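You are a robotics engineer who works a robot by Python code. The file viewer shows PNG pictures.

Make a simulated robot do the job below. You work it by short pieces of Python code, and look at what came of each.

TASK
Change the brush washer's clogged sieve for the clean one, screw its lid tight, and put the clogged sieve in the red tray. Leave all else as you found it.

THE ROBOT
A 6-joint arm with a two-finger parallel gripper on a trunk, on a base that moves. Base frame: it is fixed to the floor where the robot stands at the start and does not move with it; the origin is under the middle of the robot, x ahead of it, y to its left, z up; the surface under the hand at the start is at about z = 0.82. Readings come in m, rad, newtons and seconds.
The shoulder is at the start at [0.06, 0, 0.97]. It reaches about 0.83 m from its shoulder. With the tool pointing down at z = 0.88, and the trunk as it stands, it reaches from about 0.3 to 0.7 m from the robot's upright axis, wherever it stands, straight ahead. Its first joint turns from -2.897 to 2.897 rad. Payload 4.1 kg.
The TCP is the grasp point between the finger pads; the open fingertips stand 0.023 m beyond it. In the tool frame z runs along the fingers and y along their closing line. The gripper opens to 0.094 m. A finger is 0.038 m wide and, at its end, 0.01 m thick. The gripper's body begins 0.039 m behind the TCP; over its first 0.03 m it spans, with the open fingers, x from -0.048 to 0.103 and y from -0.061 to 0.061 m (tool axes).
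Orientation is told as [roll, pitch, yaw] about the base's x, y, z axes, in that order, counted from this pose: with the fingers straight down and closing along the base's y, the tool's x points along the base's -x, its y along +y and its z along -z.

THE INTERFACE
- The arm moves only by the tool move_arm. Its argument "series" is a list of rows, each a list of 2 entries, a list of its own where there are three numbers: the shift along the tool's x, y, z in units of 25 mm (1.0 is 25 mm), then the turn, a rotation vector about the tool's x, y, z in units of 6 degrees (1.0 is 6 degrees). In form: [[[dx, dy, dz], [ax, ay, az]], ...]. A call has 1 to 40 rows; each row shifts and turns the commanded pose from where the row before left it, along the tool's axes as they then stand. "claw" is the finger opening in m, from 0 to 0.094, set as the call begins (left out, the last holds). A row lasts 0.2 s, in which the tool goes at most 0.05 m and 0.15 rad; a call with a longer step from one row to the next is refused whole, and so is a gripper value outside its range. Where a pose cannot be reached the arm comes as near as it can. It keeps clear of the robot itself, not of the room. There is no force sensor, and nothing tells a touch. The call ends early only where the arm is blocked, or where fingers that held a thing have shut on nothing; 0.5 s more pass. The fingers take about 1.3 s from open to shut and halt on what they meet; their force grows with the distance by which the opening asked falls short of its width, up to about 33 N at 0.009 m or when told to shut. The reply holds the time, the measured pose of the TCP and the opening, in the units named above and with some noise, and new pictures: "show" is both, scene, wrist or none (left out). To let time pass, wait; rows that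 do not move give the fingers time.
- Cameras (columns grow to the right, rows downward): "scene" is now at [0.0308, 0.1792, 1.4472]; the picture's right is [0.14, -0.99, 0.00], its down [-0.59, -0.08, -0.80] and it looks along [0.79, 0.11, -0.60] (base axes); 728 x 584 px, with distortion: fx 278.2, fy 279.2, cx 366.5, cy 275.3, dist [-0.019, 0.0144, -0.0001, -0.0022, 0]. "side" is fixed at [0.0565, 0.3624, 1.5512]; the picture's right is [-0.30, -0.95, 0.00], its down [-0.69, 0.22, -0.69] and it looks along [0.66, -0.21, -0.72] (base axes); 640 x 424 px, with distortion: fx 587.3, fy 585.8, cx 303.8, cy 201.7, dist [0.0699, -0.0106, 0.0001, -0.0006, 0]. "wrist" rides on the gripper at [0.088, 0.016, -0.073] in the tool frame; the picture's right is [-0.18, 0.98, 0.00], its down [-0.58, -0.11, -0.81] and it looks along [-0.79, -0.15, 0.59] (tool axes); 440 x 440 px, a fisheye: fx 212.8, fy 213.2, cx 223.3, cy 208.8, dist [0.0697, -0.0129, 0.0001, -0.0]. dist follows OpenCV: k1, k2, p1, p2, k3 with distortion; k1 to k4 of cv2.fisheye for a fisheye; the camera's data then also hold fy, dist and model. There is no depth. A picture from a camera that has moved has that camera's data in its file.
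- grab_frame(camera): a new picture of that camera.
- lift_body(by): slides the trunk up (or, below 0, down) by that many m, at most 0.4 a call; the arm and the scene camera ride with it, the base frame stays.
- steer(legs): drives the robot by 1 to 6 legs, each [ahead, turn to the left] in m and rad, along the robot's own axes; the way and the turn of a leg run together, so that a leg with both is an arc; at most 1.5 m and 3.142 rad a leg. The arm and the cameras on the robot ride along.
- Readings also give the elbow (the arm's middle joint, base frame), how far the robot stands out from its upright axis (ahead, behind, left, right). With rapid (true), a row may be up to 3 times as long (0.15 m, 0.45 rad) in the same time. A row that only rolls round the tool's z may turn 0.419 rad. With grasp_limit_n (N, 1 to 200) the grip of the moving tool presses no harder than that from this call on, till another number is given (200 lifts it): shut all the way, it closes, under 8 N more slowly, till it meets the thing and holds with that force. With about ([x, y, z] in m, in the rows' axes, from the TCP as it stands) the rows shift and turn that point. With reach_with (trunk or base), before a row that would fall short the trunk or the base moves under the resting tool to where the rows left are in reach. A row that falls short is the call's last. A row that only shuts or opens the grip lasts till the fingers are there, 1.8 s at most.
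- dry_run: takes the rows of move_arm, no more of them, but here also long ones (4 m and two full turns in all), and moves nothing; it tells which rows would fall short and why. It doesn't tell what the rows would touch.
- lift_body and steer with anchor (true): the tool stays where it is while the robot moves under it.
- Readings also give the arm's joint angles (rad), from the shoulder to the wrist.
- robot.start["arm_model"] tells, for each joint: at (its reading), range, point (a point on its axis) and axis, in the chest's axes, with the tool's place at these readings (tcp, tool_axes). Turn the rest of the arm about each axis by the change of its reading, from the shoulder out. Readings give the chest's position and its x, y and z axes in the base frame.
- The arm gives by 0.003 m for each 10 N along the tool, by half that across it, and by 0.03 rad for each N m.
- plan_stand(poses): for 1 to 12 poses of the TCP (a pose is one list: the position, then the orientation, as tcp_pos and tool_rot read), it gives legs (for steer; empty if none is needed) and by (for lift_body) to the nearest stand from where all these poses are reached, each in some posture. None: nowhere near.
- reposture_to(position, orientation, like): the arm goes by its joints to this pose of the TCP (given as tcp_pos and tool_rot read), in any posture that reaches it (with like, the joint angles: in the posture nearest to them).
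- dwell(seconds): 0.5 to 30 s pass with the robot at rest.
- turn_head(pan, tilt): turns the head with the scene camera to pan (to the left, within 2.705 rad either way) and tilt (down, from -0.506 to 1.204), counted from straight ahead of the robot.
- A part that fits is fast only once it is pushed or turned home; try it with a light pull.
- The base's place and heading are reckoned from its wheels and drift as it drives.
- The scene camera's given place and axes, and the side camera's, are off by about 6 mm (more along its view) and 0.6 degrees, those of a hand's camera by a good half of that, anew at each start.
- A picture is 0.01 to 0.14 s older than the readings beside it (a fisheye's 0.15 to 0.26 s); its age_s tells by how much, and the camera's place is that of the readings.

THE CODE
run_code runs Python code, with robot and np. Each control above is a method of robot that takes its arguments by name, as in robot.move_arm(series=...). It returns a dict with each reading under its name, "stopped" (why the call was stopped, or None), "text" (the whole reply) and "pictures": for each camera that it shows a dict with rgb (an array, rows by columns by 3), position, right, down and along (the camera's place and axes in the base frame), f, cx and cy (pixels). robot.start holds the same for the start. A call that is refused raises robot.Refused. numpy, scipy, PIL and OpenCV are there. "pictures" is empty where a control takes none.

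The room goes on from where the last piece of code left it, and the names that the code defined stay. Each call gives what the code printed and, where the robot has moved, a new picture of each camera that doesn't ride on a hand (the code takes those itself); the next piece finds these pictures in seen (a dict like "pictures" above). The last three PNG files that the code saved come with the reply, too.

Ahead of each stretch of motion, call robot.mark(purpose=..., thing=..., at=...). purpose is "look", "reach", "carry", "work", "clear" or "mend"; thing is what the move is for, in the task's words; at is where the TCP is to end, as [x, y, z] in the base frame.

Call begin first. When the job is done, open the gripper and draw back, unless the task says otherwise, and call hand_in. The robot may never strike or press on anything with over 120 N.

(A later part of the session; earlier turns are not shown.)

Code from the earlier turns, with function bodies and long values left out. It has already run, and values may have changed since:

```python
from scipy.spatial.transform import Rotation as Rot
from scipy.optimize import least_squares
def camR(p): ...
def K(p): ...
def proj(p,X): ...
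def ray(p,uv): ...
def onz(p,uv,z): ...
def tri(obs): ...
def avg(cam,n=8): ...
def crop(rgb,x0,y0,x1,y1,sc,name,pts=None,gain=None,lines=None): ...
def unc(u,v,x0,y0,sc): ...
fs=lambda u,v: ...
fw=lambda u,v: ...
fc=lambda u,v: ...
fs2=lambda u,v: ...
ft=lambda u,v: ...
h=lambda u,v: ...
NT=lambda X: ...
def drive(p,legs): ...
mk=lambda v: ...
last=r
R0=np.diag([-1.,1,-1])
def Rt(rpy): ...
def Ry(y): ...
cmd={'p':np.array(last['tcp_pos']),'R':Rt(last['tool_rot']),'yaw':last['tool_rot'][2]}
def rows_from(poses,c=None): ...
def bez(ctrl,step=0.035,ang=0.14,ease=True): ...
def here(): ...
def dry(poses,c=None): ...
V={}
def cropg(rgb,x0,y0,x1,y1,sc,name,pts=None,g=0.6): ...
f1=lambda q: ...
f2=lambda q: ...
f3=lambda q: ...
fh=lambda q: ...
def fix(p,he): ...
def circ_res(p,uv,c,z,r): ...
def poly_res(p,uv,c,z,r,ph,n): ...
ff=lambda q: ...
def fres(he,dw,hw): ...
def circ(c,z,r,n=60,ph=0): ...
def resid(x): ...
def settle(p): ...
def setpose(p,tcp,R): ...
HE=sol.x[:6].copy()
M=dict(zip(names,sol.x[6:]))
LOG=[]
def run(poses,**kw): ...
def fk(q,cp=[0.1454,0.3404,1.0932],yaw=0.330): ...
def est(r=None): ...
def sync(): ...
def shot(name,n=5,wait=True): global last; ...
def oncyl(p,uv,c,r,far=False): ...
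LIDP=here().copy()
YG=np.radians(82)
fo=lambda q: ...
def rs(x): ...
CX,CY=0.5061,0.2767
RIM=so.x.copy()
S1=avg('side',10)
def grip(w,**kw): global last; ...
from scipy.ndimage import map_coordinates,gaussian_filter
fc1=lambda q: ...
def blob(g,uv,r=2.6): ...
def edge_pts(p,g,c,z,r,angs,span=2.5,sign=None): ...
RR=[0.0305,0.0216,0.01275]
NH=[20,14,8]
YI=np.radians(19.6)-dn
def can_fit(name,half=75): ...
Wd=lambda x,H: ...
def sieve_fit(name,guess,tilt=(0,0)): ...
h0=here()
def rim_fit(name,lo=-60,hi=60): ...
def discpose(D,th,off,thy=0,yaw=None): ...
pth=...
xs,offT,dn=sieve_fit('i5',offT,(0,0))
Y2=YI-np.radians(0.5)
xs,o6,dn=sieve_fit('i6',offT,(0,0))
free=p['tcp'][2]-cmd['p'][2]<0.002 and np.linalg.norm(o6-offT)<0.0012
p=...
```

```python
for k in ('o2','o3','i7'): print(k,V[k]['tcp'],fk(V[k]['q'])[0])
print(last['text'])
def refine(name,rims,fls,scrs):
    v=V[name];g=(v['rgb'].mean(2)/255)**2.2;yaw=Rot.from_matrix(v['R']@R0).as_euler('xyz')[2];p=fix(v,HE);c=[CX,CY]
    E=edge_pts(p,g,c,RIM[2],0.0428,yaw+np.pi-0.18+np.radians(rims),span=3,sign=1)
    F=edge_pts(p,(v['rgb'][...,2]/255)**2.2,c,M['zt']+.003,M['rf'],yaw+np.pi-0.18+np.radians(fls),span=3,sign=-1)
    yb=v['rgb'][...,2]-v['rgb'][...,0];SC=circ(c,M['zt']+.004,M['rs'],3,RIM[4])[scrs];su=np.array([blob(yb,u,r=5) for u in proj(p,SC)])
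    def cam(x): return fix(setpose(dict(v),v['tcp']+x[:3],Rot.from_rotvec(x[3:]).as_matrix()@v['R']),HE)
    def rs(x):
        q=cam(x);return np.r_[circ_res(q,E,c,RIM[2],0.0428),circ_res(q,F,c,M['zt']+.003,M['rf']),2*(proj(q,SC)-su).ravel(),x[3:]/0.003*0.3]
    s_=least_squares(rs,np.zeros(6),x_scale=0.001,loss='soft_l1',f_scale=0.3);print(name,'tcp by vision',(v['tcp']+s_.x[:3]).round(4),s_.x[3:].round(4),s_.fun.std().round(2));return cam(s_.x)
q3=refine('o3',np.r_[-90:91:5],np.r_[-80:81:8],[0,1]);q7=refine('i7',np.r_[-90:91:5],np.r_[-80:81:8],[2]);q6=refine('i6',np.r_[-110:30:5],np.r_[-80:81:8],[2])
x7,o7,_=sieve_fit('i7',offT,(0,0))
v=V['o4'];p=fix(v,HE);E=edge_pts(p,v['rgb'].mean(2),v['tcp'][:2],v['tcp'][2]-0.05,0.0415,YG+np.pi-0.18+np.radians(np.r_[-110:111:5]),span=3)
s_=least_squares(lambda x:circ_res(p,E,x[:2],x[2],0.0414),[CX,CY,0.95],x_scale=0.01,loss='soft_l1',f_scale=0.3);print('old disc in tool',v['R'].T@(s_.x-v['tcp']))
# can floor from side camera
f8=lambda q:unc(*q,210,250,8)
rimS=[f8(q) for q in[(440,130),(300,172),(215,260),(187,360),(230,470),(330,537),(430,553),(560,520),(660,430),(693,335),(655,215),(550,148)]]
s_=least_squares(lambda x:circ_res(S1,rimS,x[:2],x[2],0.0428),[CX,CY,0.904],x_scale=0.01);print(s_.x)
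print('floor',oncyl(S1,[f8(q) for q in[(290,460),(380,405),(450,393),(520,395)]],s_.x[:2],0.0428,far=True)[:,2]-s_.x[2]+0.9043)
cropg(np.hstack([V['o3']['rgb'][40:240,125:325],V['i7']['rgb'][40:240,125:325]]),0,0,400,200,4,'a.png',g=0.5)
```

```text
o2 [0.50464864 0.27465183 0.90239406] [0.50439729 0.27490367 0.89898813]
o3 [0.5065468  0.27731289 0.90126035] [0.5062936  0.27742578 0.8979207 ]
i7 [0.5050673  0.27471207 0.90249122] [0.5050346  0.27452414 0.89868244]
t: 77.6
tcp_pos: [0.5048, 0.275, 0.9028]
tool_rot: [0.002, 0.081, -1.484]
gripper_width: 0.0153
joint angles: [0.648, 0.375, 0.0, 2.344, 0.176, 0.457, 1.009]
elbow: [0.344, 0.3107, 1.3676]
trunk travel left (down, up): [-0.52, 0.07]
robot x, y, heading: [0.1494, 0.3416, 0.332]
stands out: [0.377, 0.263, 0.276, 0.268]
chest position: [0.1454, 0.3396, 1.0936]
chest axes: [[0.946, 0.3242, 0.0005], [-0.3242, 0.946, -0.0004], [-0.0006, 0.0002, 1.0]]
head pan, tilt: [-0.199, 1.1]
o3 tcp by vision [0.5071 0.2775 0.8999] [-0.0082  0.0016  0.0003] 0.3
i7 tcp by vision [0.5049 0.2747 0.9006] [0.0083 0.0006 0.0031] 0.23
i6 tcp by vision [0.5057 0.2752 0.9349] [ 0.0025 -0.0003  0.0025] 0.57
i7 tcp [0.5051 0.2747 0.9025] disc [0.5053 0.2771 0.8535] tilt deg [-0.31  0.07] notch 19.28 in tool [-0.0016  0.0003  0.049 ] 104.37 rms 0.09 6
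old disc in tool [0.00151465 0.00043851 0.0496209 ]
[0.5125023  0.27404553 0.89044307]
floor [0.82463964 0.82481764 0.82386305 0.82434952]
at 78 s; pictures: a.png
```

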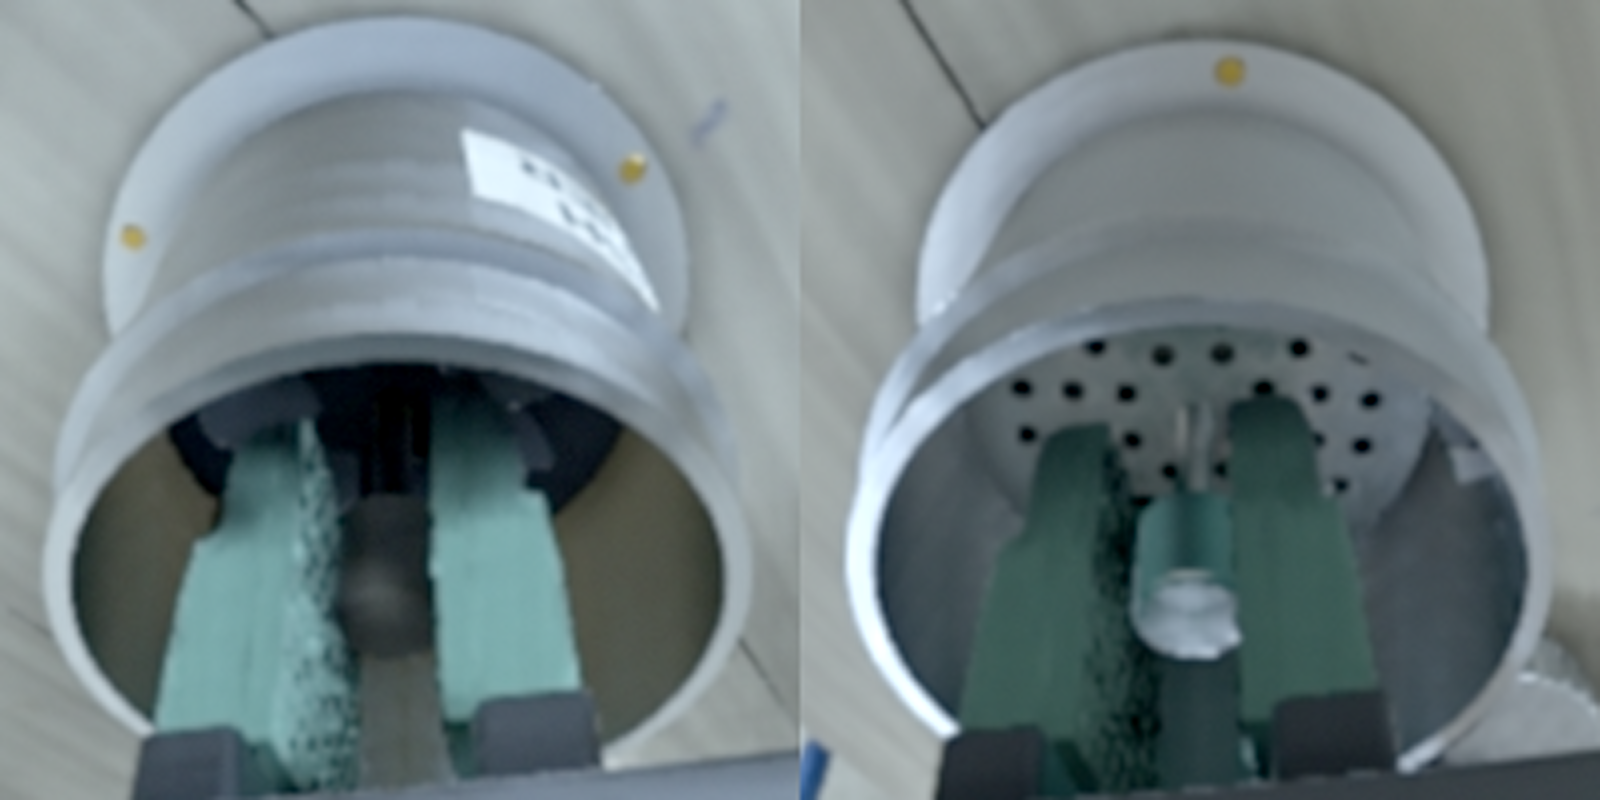

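```python
robot.mark(purpose="work",thing="clean sieve",at=[0.5052,0.2747,0.901])
run([discpose([0.5059,0.2769,z],4.6,offT,0.3,Y2) for z in (0.848,0.847,0.8455,0.844)],claw=0.0,grasp_limit_n=200)
p=shot('i8',6)
q8=refine('i8',np.r_[-90:91:5],np.r_[-80:81:8],[2]);x8,o8,_=sieve_fit('i8',offT,(0,0));print(last['text'])
cropg(np.hstack([V['i7']['rgb'][40:240,125:325],p['rgb'][40:240,125:325]]),0,0,400,200,4,'a.png',g=0.5)
```

```text
t 78.5 stop None tcp [0.5049, 0.2748, 0.9024] err mm [-0.6  0.2  9.2] rot [0.002, 0.083, -1.482] rerr [ 0.003 -0.     0.003] w 0.0146 q [0.648, 0.38, 0.0, 2.34, 0.176, 0.459, 1.007] trunk 1.0923
i8 tcp by vision [0.5051 0.2745 0.8999] [0.0071 0.0005 0.003 ] 0.43
i8 tcp [0.5061 0.274  0.8997] disc [0.5062 0.2765 0.8515] tilt deg [-7.24  2.26] notch 19.33 in tool [-0.0016  0.0002  0.0483] 104.3 rms 0.0 3
t: 79.0
tcp_pos: [0.5059, 0.2738, 0.9001]
tool_rot: [0.002, 0.083, -1.482]
gripper_width: 0.0146
joint angles: [0.648, 0.382, 0.0, 2.339, 0.178, 0.457, 1.005]
elbow: [0.3455, 0.3122, 1.3673]
trunk travel left (down, up): [-0.52, 0.07]
robot x, y, heading: [0.1494, 0.3416, 0.332]
stands out: [0.377, 0.263, 0.277, 0.268]
chest position: [0.1458, 0.3415, 1.0921]
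chest axes: [[0.946, 0.3243, 0.001], [-0.3243, 0.946, -0.0009], [-0.0013, 0.0005, 1.0]]
head pan, tilt: [-0.199, 1.1]
at 79 s; pictures: scene, side, a.png
```

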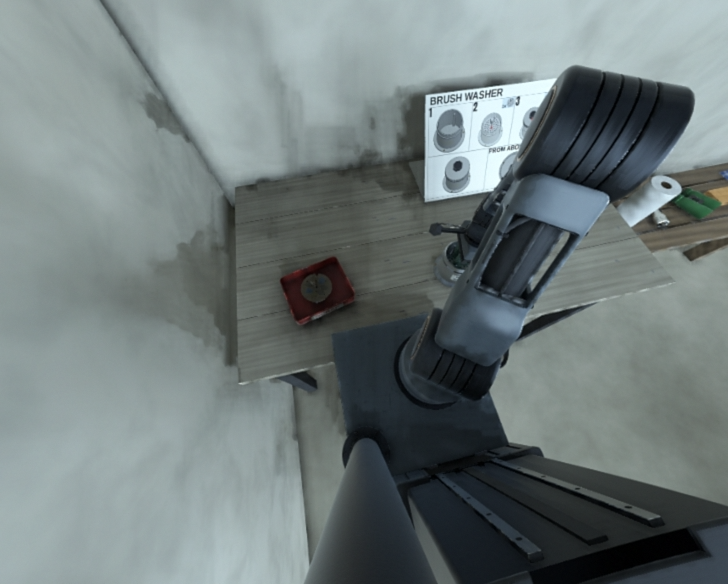

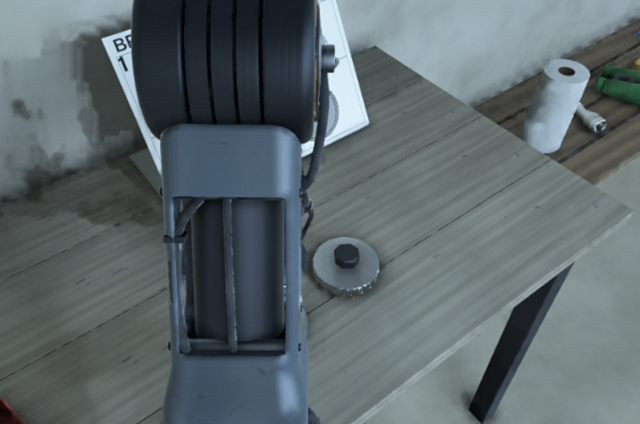

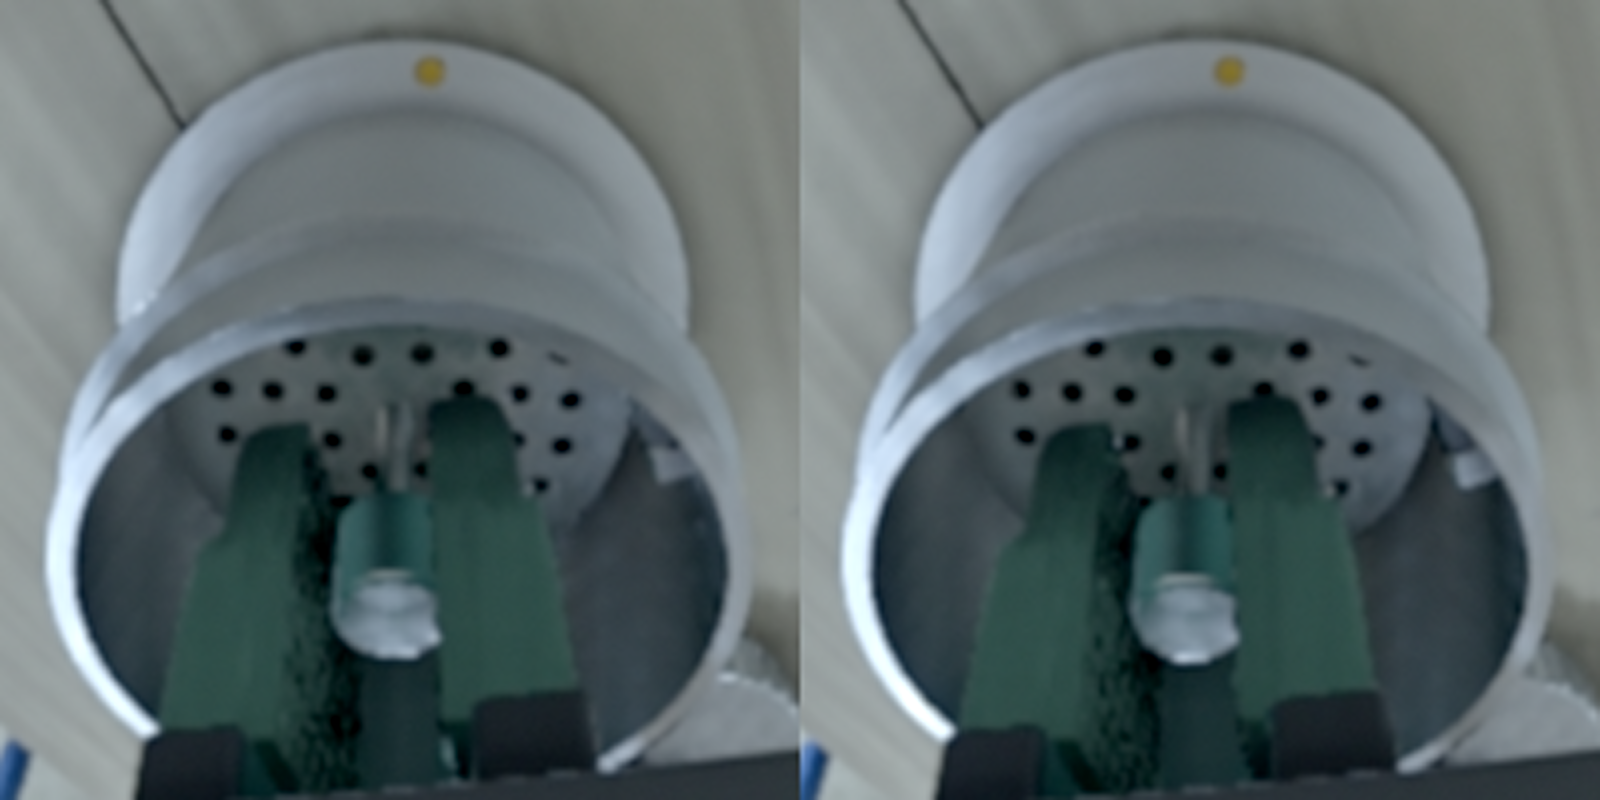

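```python
run([discpose([0.5059,0.2769,z],4.6,offT,0.3,Y2) for z in (0.848,0.852,0.8535,0.8545)])
p=shot('i9',6)
q9=refine('i9',np.r_[-90:91:5],np.r_[-80:81:8],[2]);x9,o9,_=sieve_fit('i9',offT,(0,0));print(here());print(last['text'])
cropg(np.hstack([V['i8']['rgb'][40:240,125:325],p['rgb'][40:240,125:325]]),0,0,400,200,4,'a.png',g=0.5)
```

```text
t 79.8 stop None tcp [0.5062, 0.2738, 0.9039] err mm [ 0.7 -0.8  0.2] rot [0.002, 0.081, -1.484] rerr [ 0.001 -0.     0.001] w 0.0146 q [0.646, 0.372, 0.0, 2.344, 0.175, 0.463, 1.012] trunk 1.0938
i9 tcp by vision [0.5058 0.2744 0.9018] [ 0.0081 -0.0006  0.0031] 0.24
i9 tcp [0.5062 0.2744 0.9039] disc [0.5064 0.2769 0.8559] tilt deg [-0.52  0.5 ] notch 18.85 in tool [-0.0014  0.0003  0.048 ] 103.93 rms 0.06 7
[ 0.50549392  0.2745525   0.90371413 -1.48520677]
t: 80.3
tcp_pos: [0.5064, 0.2738, 0.904]
tool_rot: [0.002, 0.081, -1.484]
gripper_width: 0.0146
joint angles: [0.646, 0.372, 0.0, 2.342, 0.175, 0.463, 1.012]
elbow: [0.3429, 0.3128, 1.3682]
trunk travel left (down, up): [-0.52, 0.07]
robot x, y, heading: [0.1494, 0.3416, 0.332]
stands out: [0.377, 0.263, 0.276, 0.268]
chest position: [0.1463, 0.3417, 1.0939]
chest axes: [[0.946, 0.3241, 0.0], [-0.3241, 0.946, 0.0], [0.0, 0.0, 1.0]]
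head pan, tilt: [-0.199, 1.1]
at 80 s; pictures: scene, side, a.png
```

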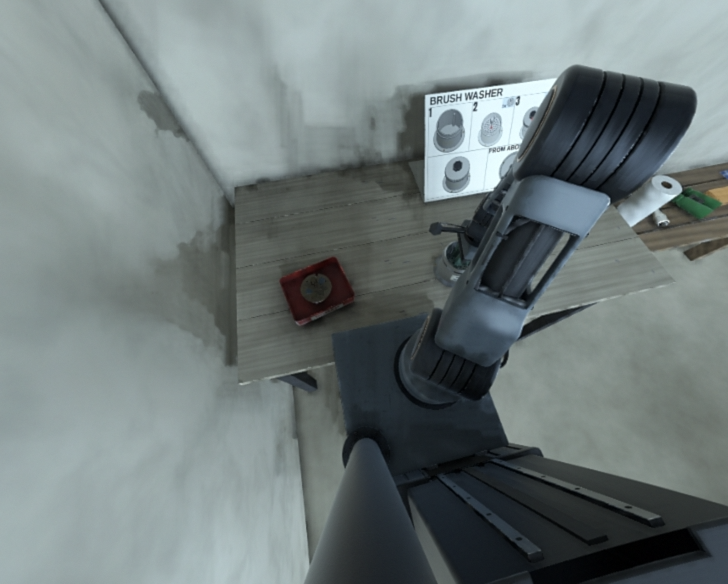

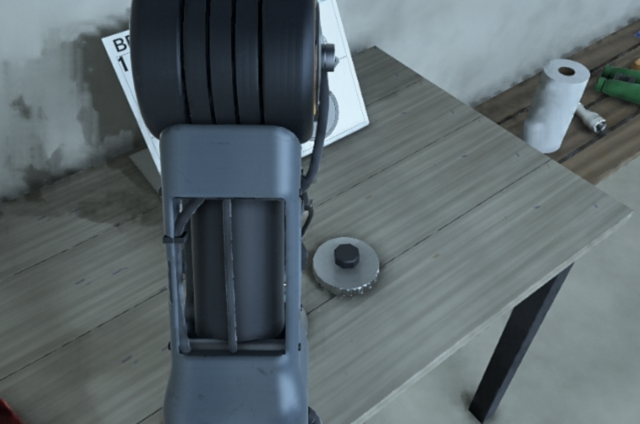

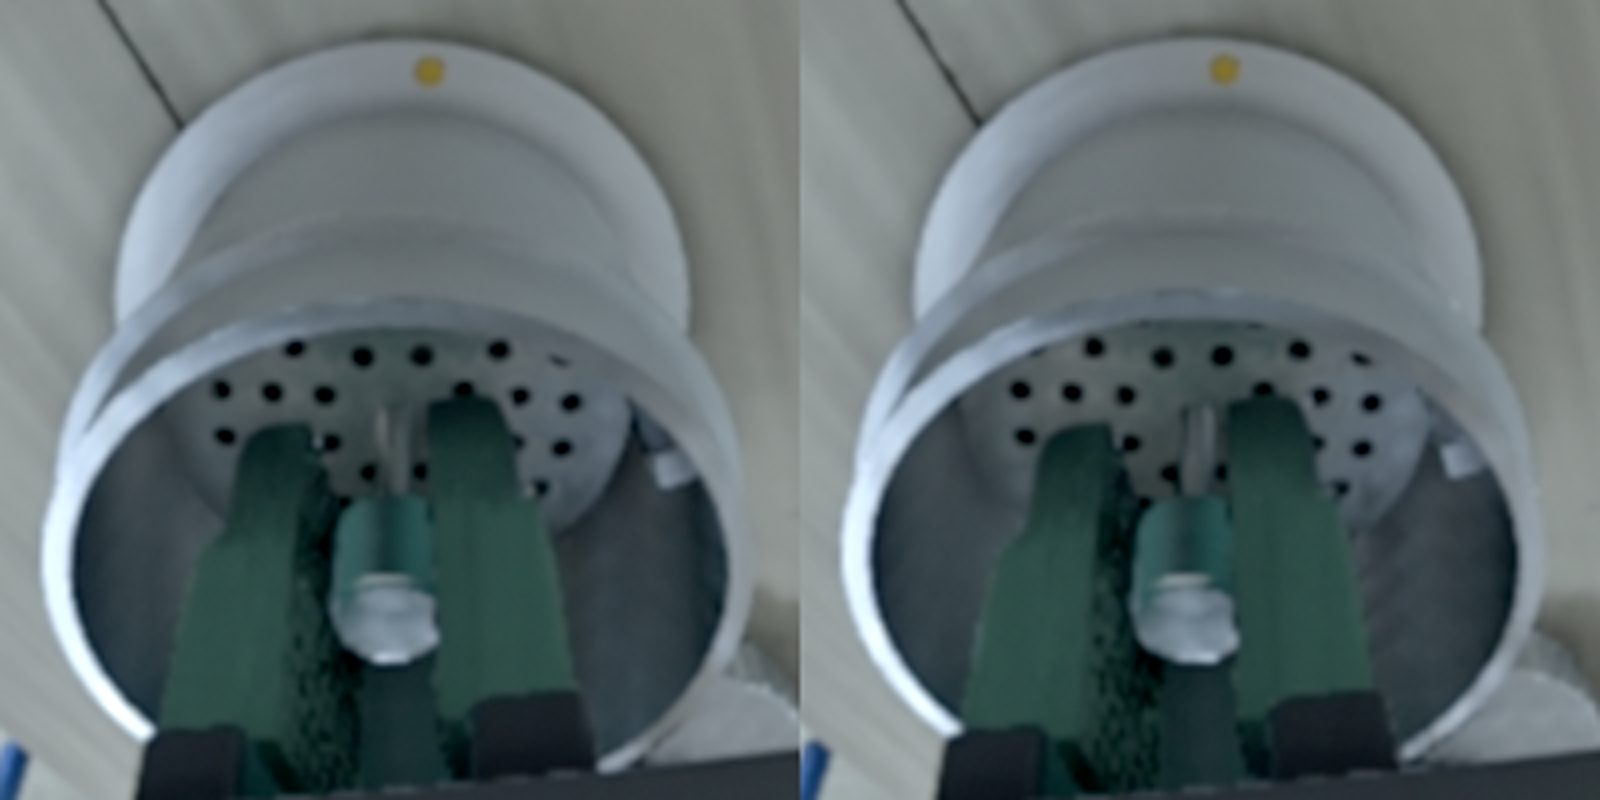

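```python
im=np.vstack([V['o2']['rgb'][125:215,130:320],V['o3']['rgb'][125:215,130:320]])
cropg(np.clip(im,0,150),0,0,190,180,7,'a.png',g=0.5)
for k in('o2','o3'):
    g=V[k]['rgb'].mean(2)
    print(k,'stem',np.arange(212,233).tolist());print(g[150:160,212:233].mean(0).round(0))
    print(' rimL',g[184:188,138:150].mean(0).round(0),'rimR',g[184:188,298:311].mean(0).round(0))
q2=refine('o2',np.r_[-90:91:5],np.r_[-80:81:8],[0,1]);q1=refine('o1',np.r_[-110:91:5,140:215:5],np.r_[-80:81:8],[0,1])
print([ (l[2]['t'],l[2]['chest axes'][0][2],l[2]['chest axes'][1][2]) for l in LOG])
```

```text
o2 stem [212, 213, 214, 215, 216, 217, 218, 219, 220, 221, 222, 223, 224, 225, 226, 227, 228, 229, 230, 231, 232]
[11.  8.  6.  5.  5.  6.  5.  4.  4.  3.  4.  4.  5.  6.  7.  8.  8.  9.
  9.  8.  8.]
 rimL [143. 143. 143. 126.  78.  29.  17.  21.  22.  23.  23.  24.] rimR [ 26.  26.  24.  27.  55.  93. 113. 117. 116. 114. 107.  96.  90.]
o3 stem [212, 213, 214, 215, 216, 217, 218, 219, 220, 221, 222, 223, 224, 225, 226, 227, 228, 229, 230, 231, 232]
[10.  9.  8.  5.  4.  4.  6.  6.  5.  4.  4.  4.  5.  6.  7.  9.  7.  6.
  5.  5. 12.]
 rimL [135. 136. 135. 119.  74.  26.  14.  17.  18.  19.  21.  23.] rimR [ 27.  26.  25.  23.  22.  21.  19.  33.  66.  96. 109. 110. 109.]
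o2 tcp by vision [0.5053 0.2753 0.9009] [-0.0079  0.0002  0.0024] 0.34
o1 tcp by vision [0.5067 0.2796 0.9556] [-0.0053  0.0013  0.    ] 0.43
[(26.6, -0.0008, 0.0002), (27.1, 0.0, -0.0005), (27.8, 0.0, -0.0001), (30.6, -0.0001, 0.0), (35.6, 0.0, 0.0), (38.7, 0.0003, 0.0), (42.5, 0.0001, -0.0001), (44.5, 0.0001, 0.0), (46.3, 0.0, 0.0), (48.7, 0.0001, -0.0001), (52.8, 0.0, 0.0), (57.5, -0.0001, 0.0), (59.2, -0.0001, -0.0001), (66.3, -0.0001, 0.0), (68.3, 0.0, -0.0001), (70.2, 0.0003, -0.0014), (71.6, 0.0, 0.0), (73.8, -0.0001, 0.0), (75.6, 0.0, 0.0), (77.1, 0.0006, -0.0004), (78.5, 0.0011, -0.0009), (79.8, 0.0001, -0.0001)]
at 80 s; pictures: a.png
```

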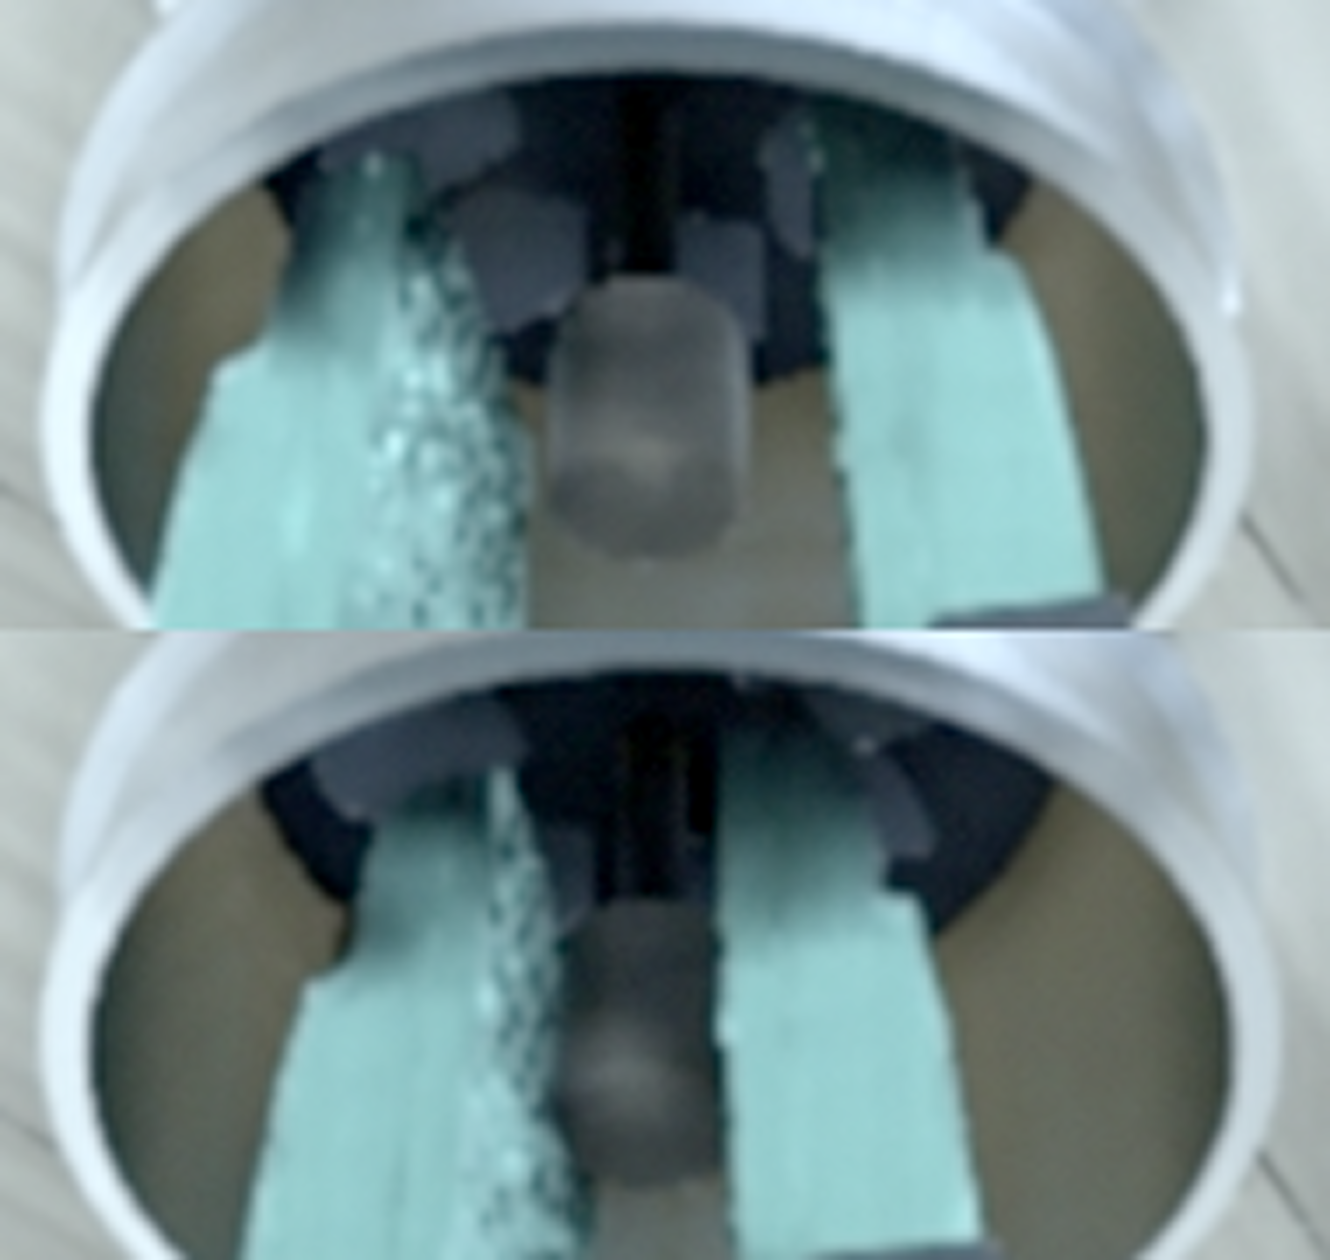

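```python
run([discpose([0.5059,0.2769,z],4.6,offT,0.3,Y2) for z in (0.852,0.850)])
robot.mark(purpose="clear",thing="clean sieve",at=[CX,CY,0.957])
grip(0.029)
h0=here();e=Rot.from_matrix(cmd['R']@R0).as_euler('xyz')
pth=[np.r_[h0[0],h0[1],z,h0[3]+dy,e[0]*f,e[1]*f] for z,dy,f in((0.907,0,1),(0.92,0,0.9),(0.934,0.08,0.6),(0.948,0.21,0.25),(0.958,0.34,0))]
run(pth)
p=shot('s1',8)
v=V['s1'];q=fix(v,HE);g=v['rgb'].mean(2)
HF=np.array([[r_*np.cos(2*np.pi*(i+o)/n),r_*np.sin(2*np.pi*(i+o)/n),0] for r_,n,o in zip(RR,NH,(0,.5,0)) for i in range(n)])
cropg(p['rgb'],140,30,310,200,6,'a.png',pts=proj(q,np.r_[Wd(np.r_[CX,CY,0.852,0,0,np.radians(19.4)],HF),circ([CX,CY],0.9007,0.008,16),circ([CX,CY],RIM[2],RIM[3])]))
```

```text
t 80.9 stop None tcp [0.5046, 0.2751, 0.9009] err mm [-0.9  0.5  1.7] rot [0.002, 0.081, -1.484] rerr [ 0.001 -0.     0.001] w 0.0146 q [0.646, 0.379, 0.0, 2.342, 0.176, 0.456, 1.009] trunk 1.094
grip None 0.0294 [0.5045, 0.2752, 0.8991] [0.002, 0.081, -1.484] [0.646, 0.384, 0.0, 2.342, 0.178, 0.45, 1.007] [0.1463, 0.3417, 1.0939]
t 83.2 stop None tcp [0.5055, 0.2749, 0.9583] err mm [0.  0.3 0.3] rot [-0.002, -0.003, -1.139] rerr [-0.004  0.001  0.006] w 0.0294 q [0.604, 0.19, 0.0, 2.353, -0.007, 0.599, 0.871] trunk 1.0939
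at 84 s; pictures: scene, side, a.png
```

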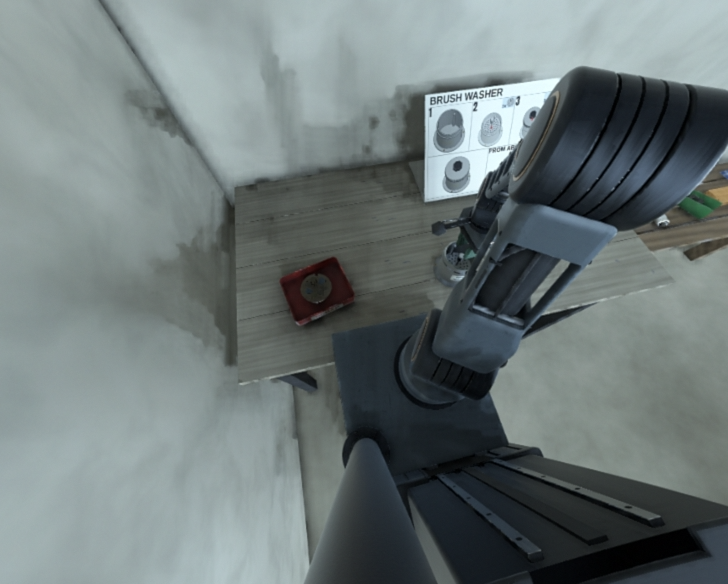

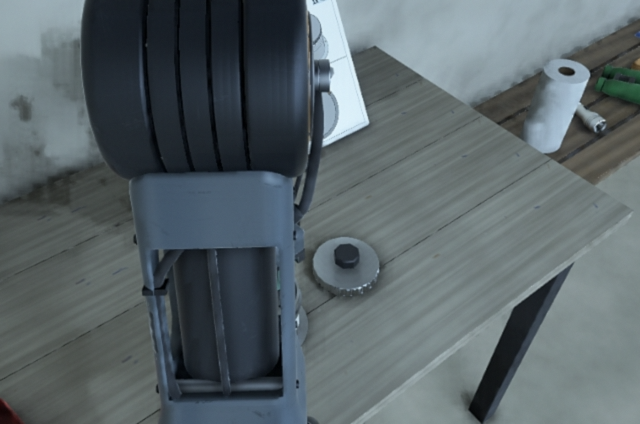

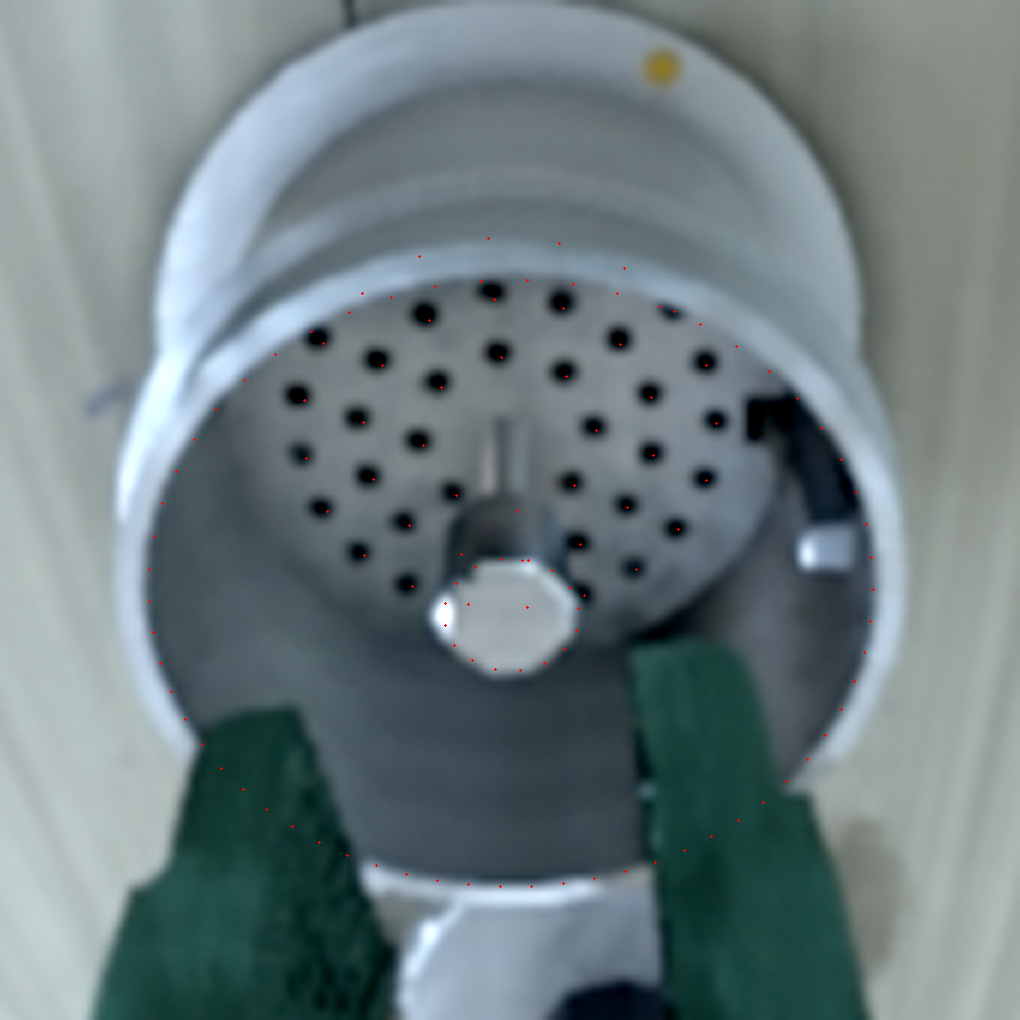

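```python
def lid_fit(name,guess,free_tilt=False,lo=-100,hi=100):
    v=V[name];p=fix(v,HE);yaw=Rot.from_matrix(v['R']@R0).as_euler('xyz')[2]
    g=v['rgb'][...,2]-v['rgb'][...,0];x=np.array(guess,float)
    for it in range(2):
        E=edge_pts(p,gaussian_filter(g,0.7),x[:2],x[2],0.0505,yaw+np.pi-0.18+np.radians(np.arange(lo,hi+1,4)),span=4,sign=-1)
        s_=least_squares(lambda x:circ_res(p,E,x[:2],x[2],0.0505),x,x_scale=0.01,loss='soft_l1',f_scale=0.4);x=s_.x
    print(name,'lid',x.round(4),'in tool',(v['R'].T@(x-v['tcp'])).round(4),np.median(abs(s_.fun)).round(2),len(E));return x
xl=lid_fit('pk',V['pk']['tcp']-[0,0,0.028])
lid_fit('g4',V['g4']['tcp']-[0,0,0.028]);
YL=LIDP[3]-np.pi/4
tgt=np.array([0.5680,0.1355,0.8630,YL])
robot.mark(purpose="reach",thing="brush washer's lid",at=tgt[:3].tolist())
h0=here()
pth=bez([h0,[0.53,0.22,0.99,-0.1],[0.568,0.136,0.99,YL-0.15],tgt+[0,0,0.04,0]],step=0.028,ang=0.145)
print(np.round(pth,3));dry(pth)
run(pth,claw=0.056)
p=shot('l1',5)
xl2=lid_fit('l1',xl,lo=-110,hi=110)
cropg(p['rgb'],130,40,320,210,5,'a.png',pts=proj(fix(p,HE),np.r_[circ(xl2,xl2[2],0.0502),circ(xl2,xl2[2]+0.0217,0.0198,8,LIDP[3]+np.pi/8)]))
```

```text
pk lid [0.5685 0.1339 0.8379] in tool [0.001  0.0002 0.0255] 0.48 51
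g4 lid [0.5067 0.2747 0.9163] in tool [0.0009 0.0001 0.0258] 0.34 51
[[ 0.507  0.271  0.96  -1.074]
 [ 0.511  0.263  0.964 -0.932]
 [ 0.514  0.256  0.967 -0.79 ]
 [ 0.518  0.248  0.97  -0.648]
 [ 0.521  0.24   0.973 -0.507]
 [ 0.525  0.232  0.975 -0.365]
 [ 0.528  0.224  0.976 -0.223]
 [ 0.532  0.215  0.977 -0.081]
 [ 0.536  0.207  0.978  0.061]
 [ 0.54   0.199  0.977  0.203]
 [ 0.543  0.191  0.976  0.345]
 [ 0.547  0.182  0.974  0.487]
 [ 0.551  0.174  0.972  0.629]
 [ 0.554  0.166  0.967  0.771]
 [ 0.558  0.158  0.961  0.913]
 [ 0.562  0.15   0.953  1.055]
 [ 0.565  0.142  0.94   1.196]
 [ 0.568  0.136  0.917  1.329]
 [ 0.568  0.136  0.903  1.365]]
every row is in reach
t 87.9 stop None tcp [0.5686, 0.1353, 0.9018] err mm [ 0.6 -0.2 -1.2] rot [0.0, -0.001, 1.367] rerr [ 0.001 -0.     0.002] w 0.0554 q [0.88, 0.592, 0.0, 1.932, -0.002, 0.618, -1.916] trunk 1.0939
l1 lid [0.5681 0.1343 0.8379] in tool [0.0013 0.0001 0.0642] 0.39 53
at 88 s; pictures: scene, side, a.png
```

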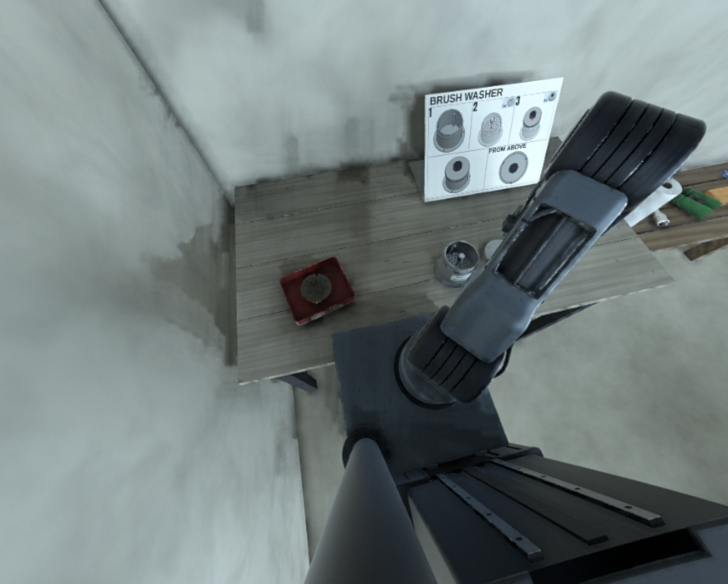

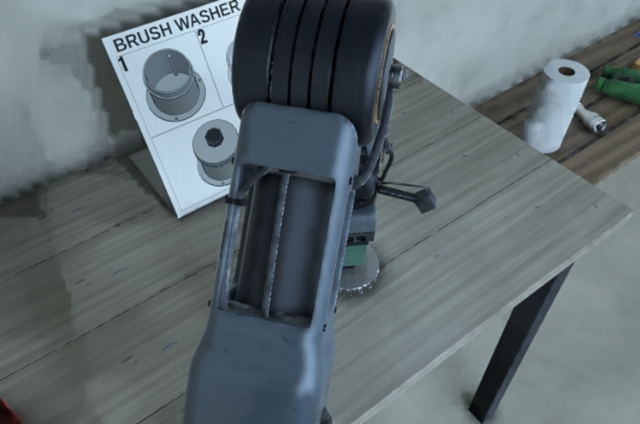

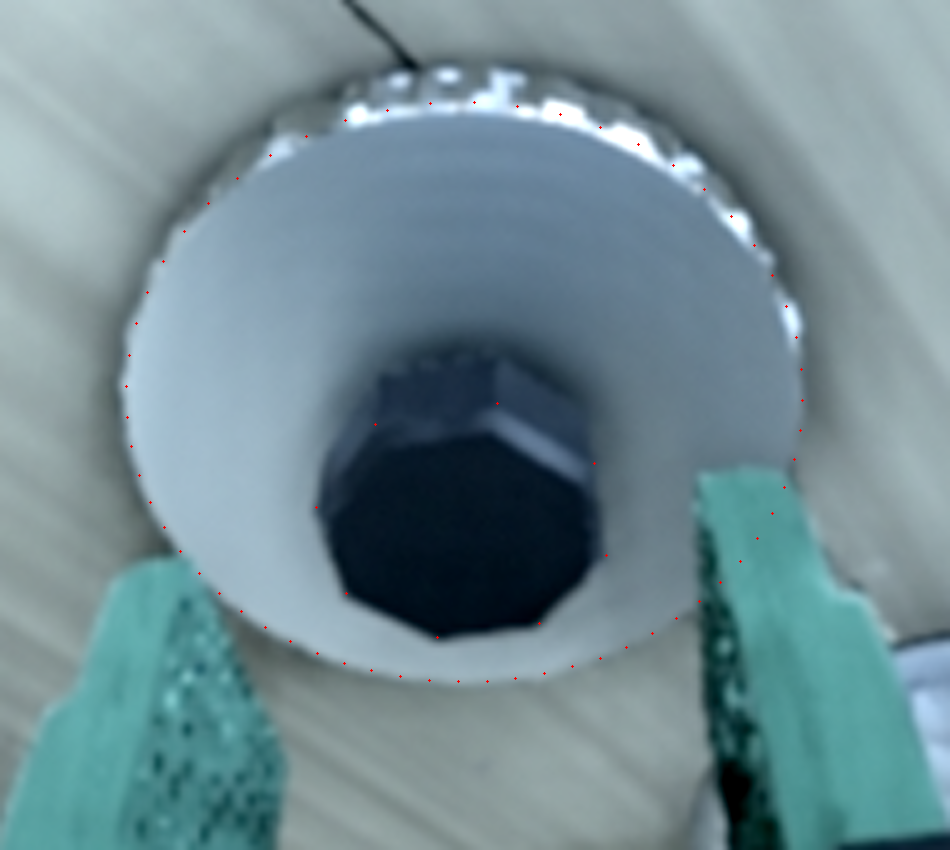

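```python
tgt=np.array([0.5677,0.1347,0.8640,YL])
run(bez([here(),tgt],step=0.014))
grip(0.0,grasp_limit_n=200)
shot('l2',5,wait=False)
xl=lid_fit('l2',V['l2']['tcp']-[0,0,0.026])
offL=V['l2']['R'].T@(xl-V['l2']['tcp'])
assert 0.036<last['gripper_width']<0.040 and np.linalg.norm(offL[:2])<0.003
YE=2.58;o_=Ry(YE)@(offL-[0.0004,0,0])
tgt=np.array([CX-o_[0],CY-o_[1],0.956,YE])
robot.mark(purpose="carry",thing="brush washer's lid",at=[CX,CY,0.937])
h0=here();a=h0+[0,0,0.01,0]
pth=[a]+bez([a,a+[0,0,0.075,0.1],[0.565,0.14,1.02,1.8],[CX,CY,1.0,YE],tgt+[0,0,0.008,0]],step=0.028,ang=0.145,ease=False)+[tgt+[0,0,0.002,0],tgt]
print(np.round(pth,3));print([(round(np.hypot(q[0]-CX,q[1]-CY)-0.1,3),round(q[2]-0.047-0.9043,3)) for q in pth])
assert all(np.hypot(q[0]-CX,q[1]-CY)>0.125 or q[2]>0.966 or np.hypot(q[0]-CX,q[1]-CY)<0.004 for q in pth)
run(pth)
p=shot('l3',8);print(p['tcp'])
xl=lid_fit('l3',p['tcp']-[0,0,0.026])
def flange_fit(name,scr):
    v=V[name];yaw=Rot.from_matrix(v['R']@R0).as_euler('xyz')[2];p=fix(v,HE);c=[CX,CY]
    F=edge_pts(p,(v['rgb'][...,2]/255)**2.2,c,M['zt']+.003,M['rf'],yaw+np.pi-0.18+np.radians(np.r_[-72:73:6]),span=3,sign=-1)
    yb=v['rgb'][...,2]-v['rgb'][...,0];su=np.array([blob(yb,u,r=5) for u in proj(p,circ(c,M['zt']+.004,M['rs'],3,RIM[4])[scr])])
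    s_=least_squares(lambda x:np.r_[circ_res(p,F,x,M['zt']+.003,M['rf']),3*(proj(p,circ(x,M['zt']+.004,M['rs'],3,RIM[4])[scr])-su).ravel()],c,x_scale=0.001,loss='soft_l1',f_scale=0.4)
    print(name,'flange',s_.x.round(4),np.median(abs(s_.fun)).round(2),'screw px',su.round(2));return s_.x
for k in('g2','g4','l3'): lid_fit(k,V[k]['tcp']-[0,0,0.026]);flange_fit(k,[1])
cropg(np.hstack([V['g4']['rgb'][:260,90:370],p['rgb'][:260,90:370]]),0,0,560,260,3,'a.png')
```

```text
t 89.5 stop None tcp [0.5678, 0.1347, 0.8646] err mm [0.1 0.  0.6] rot [0.001, 0.0, 1.364] rerr [ 0.     0.001 -0.001] w 0.0554 q [0.883, 0.688, 0.0, 1.916, 0.0, 0.539, -1.918] trunk 1.0939
grip None 0.0385 [0.568, 0.1347, 0.8648] [0.001, 0.0, 1.364] [0.883, 0.688, 0.0, 1.916, 0.0, 0.539, -1.918] [0.1463, 0.3417, 1.0939]
l2 lid [0.568  0.1352 0.8374] in tool [-0.0008  0.0002  0.0272] 0.46 50
[[0.568 0.135 0.874 1.365]
 [0.567 0.135 0.902 1.415]
 [0.566 0.139 0.929 1.499]
 [0.562 0.148 0.954 1.625]
 [0.556 0.162 0.972 1.768]
 [0.549 0.178 0.983 1.911]
 [0.541 0.197 0.99  2.053]
 [0.532 0.216 0.992 2.196]
 [0.523 0.237 0.991 2.338]
 [0.514 0.26  0.983 2.481]
 [0.507 0.276 0.964 2.58 ]
 [0.507 0.276 0.958 2.58 ]
 [0.507 0.276 0.956 2.58 ]]
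[(np.float64(0.055), np.float64(-0.077)), (np.float64(0.054), np.float64(-0.05)), (np.float64(0.05), np.float64(-0.023)), (np.float64(0.04), np.float64(0.003)), (np.float64(0.025), np.float64(0.021)), (np.float64(0.007), np.float64(0.032)), (np.float64(-0.013), np.float64(0.038)), (np.float64(-0.034), np.float64(0.041)), (np.float64(-0.057), np.float64(0.039)), (np.float64(-0.081), np.float64(0.032)), (np.float64(-0.099), np.float64(0.013)), (np.float64(-0.099), np.float64(0.007)), (np.float64(-0.099), np.float64(0.005))]
t 93.7 stop None tcp [0.5058, 0.2756, 0.9554] err mm [-1.4 -0.6 -0.6] rot [-0.001, 0.002, 2.58] rerr [-0.    -0.002  0.   ] w 0.0385 q [0.597, 0.199, 0.0, 2.353, 0.0, 0.59, -2.848] trunk 1.0939
[0.50575685 0.27579688 0.95582684]
l3 lid [0.5055 0.2758 0.9292] in tool [-0.0002  0.0001  0.0266] 0.68 50
g2 lid [0.5067 0.275  0.9092] in tool [0.0023 0.0001 0.0263] 0.46 51
g2 flange [0.5058 0.2754] 0.09 screw px [[221.17  40.31]]
g4 lid [0.5067 0.2747 0.9163] in tool [0.0009 0.0001 0.0258] 0.36 51
g4 flange [0.5051 0.2764] 0.24 screw px [[221.46  41.95]]
l3 lid [0.5055 0.2758 0.9292] in tool [-0.0002  0.0001  0.0266] 0.68 50
l3 flange [0.5048 0.276 ] 0.17 screw px [[220.49  38.92]]
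at 94 s; pictures: scene, side, a.png
```

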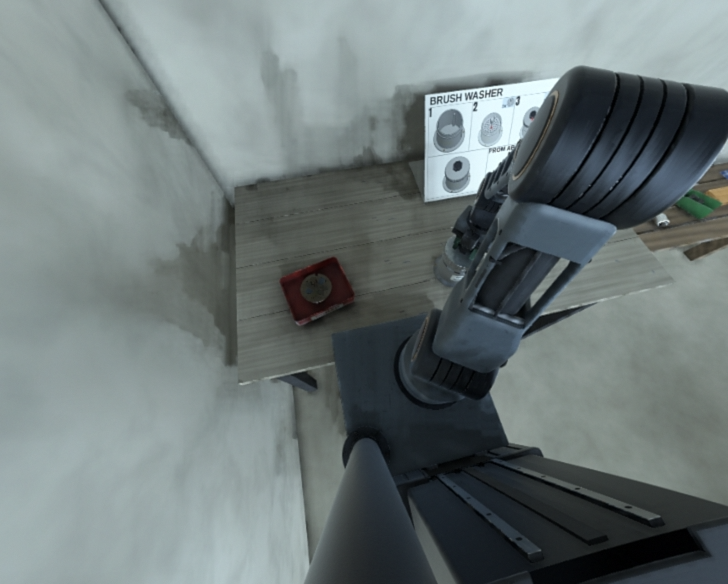

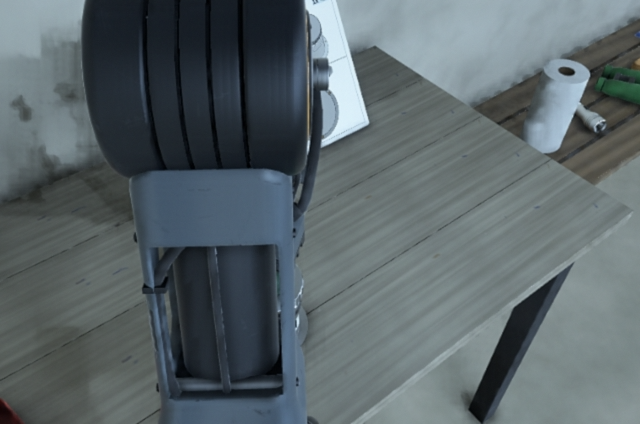

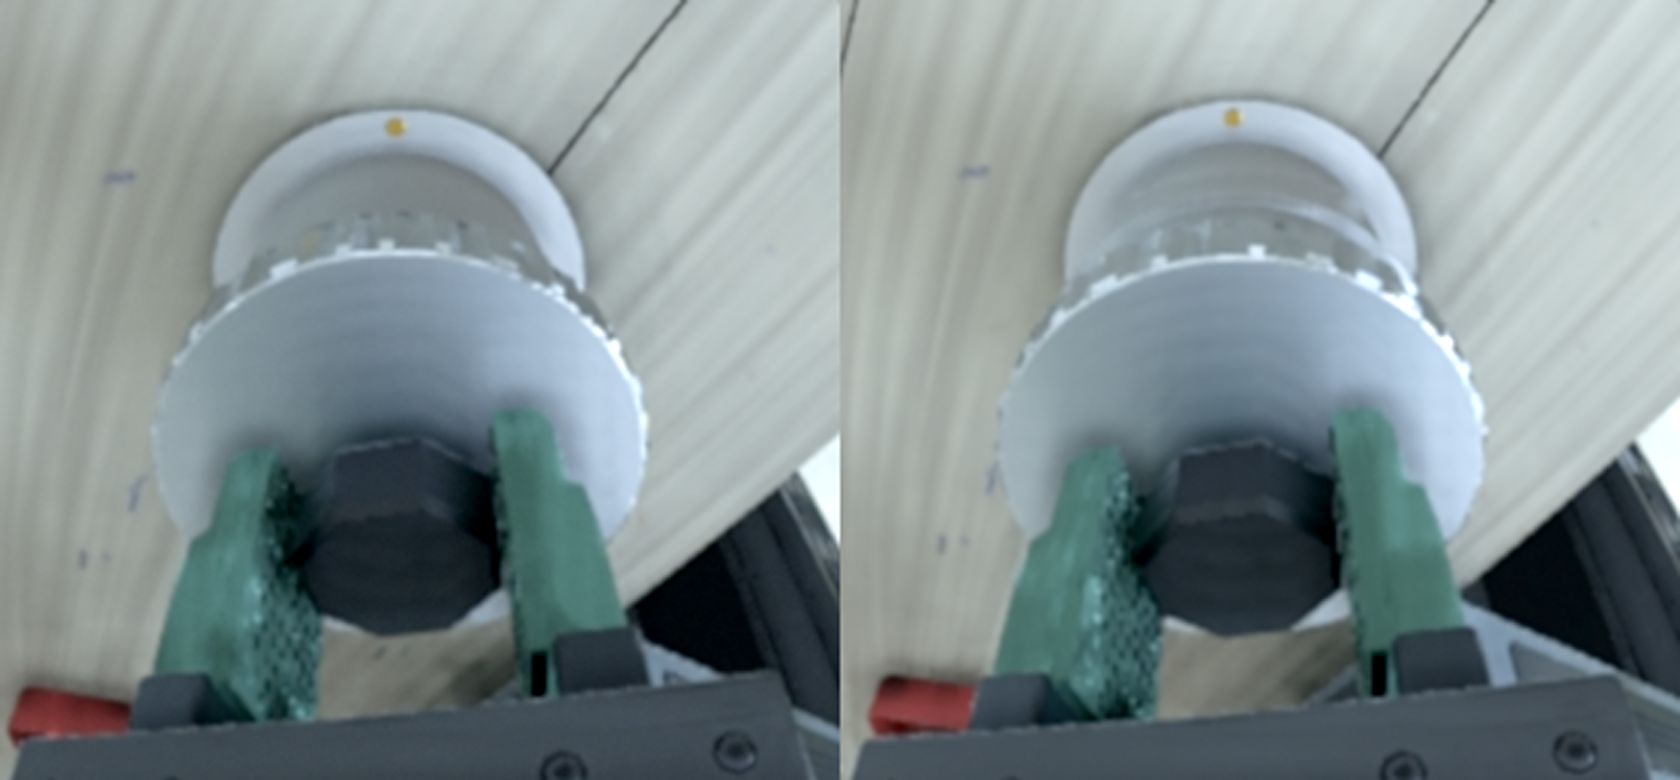

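```python
def force(): c=last['chest axes'];return (c[0][2],c[1][2])
run([np.array([0.5063,0.2762,z,YE]) for z in (0.954,0.951,0.9475,0.944,0.9405,0.938,0.9365)])
p=shot('l4',5,wait=False);print(p['tcp'],force())
lid_fit('l4',p['tcp']-[0,0,0.026]);flange_fit('l4',[1])
cropg(np.hstack([V['g2']['rgb'][:260,90:370],p['rgb'][:260,90:370]]),0,0,560,260,3,'a.png')
```

```text
t 95.8 stop None tcp [0.506, 0.2762, 0.9398] err mm [-0.3  0.   3.3] rot [0.0, 0.001, 2.577] rerr [-0.001 -0.001 -0.003] w 0.0385 q [0.597, 0.25, 0.0, 2.356, -0.002, 0.536, -2.845] trunk 1.0941
[0.50633503 0.27626325 0.93967528] (0.0003, 0.0001)
l4 lid [0.5061 0.276  0.9127] in tool [-0.0001  0.0003  0.027 ] 0.6 51
l4 flange [0.5048 0.2767] 0.23 screw px [[220.46  42.92]]
at 96 s; pictures: scene, side, a.png
```

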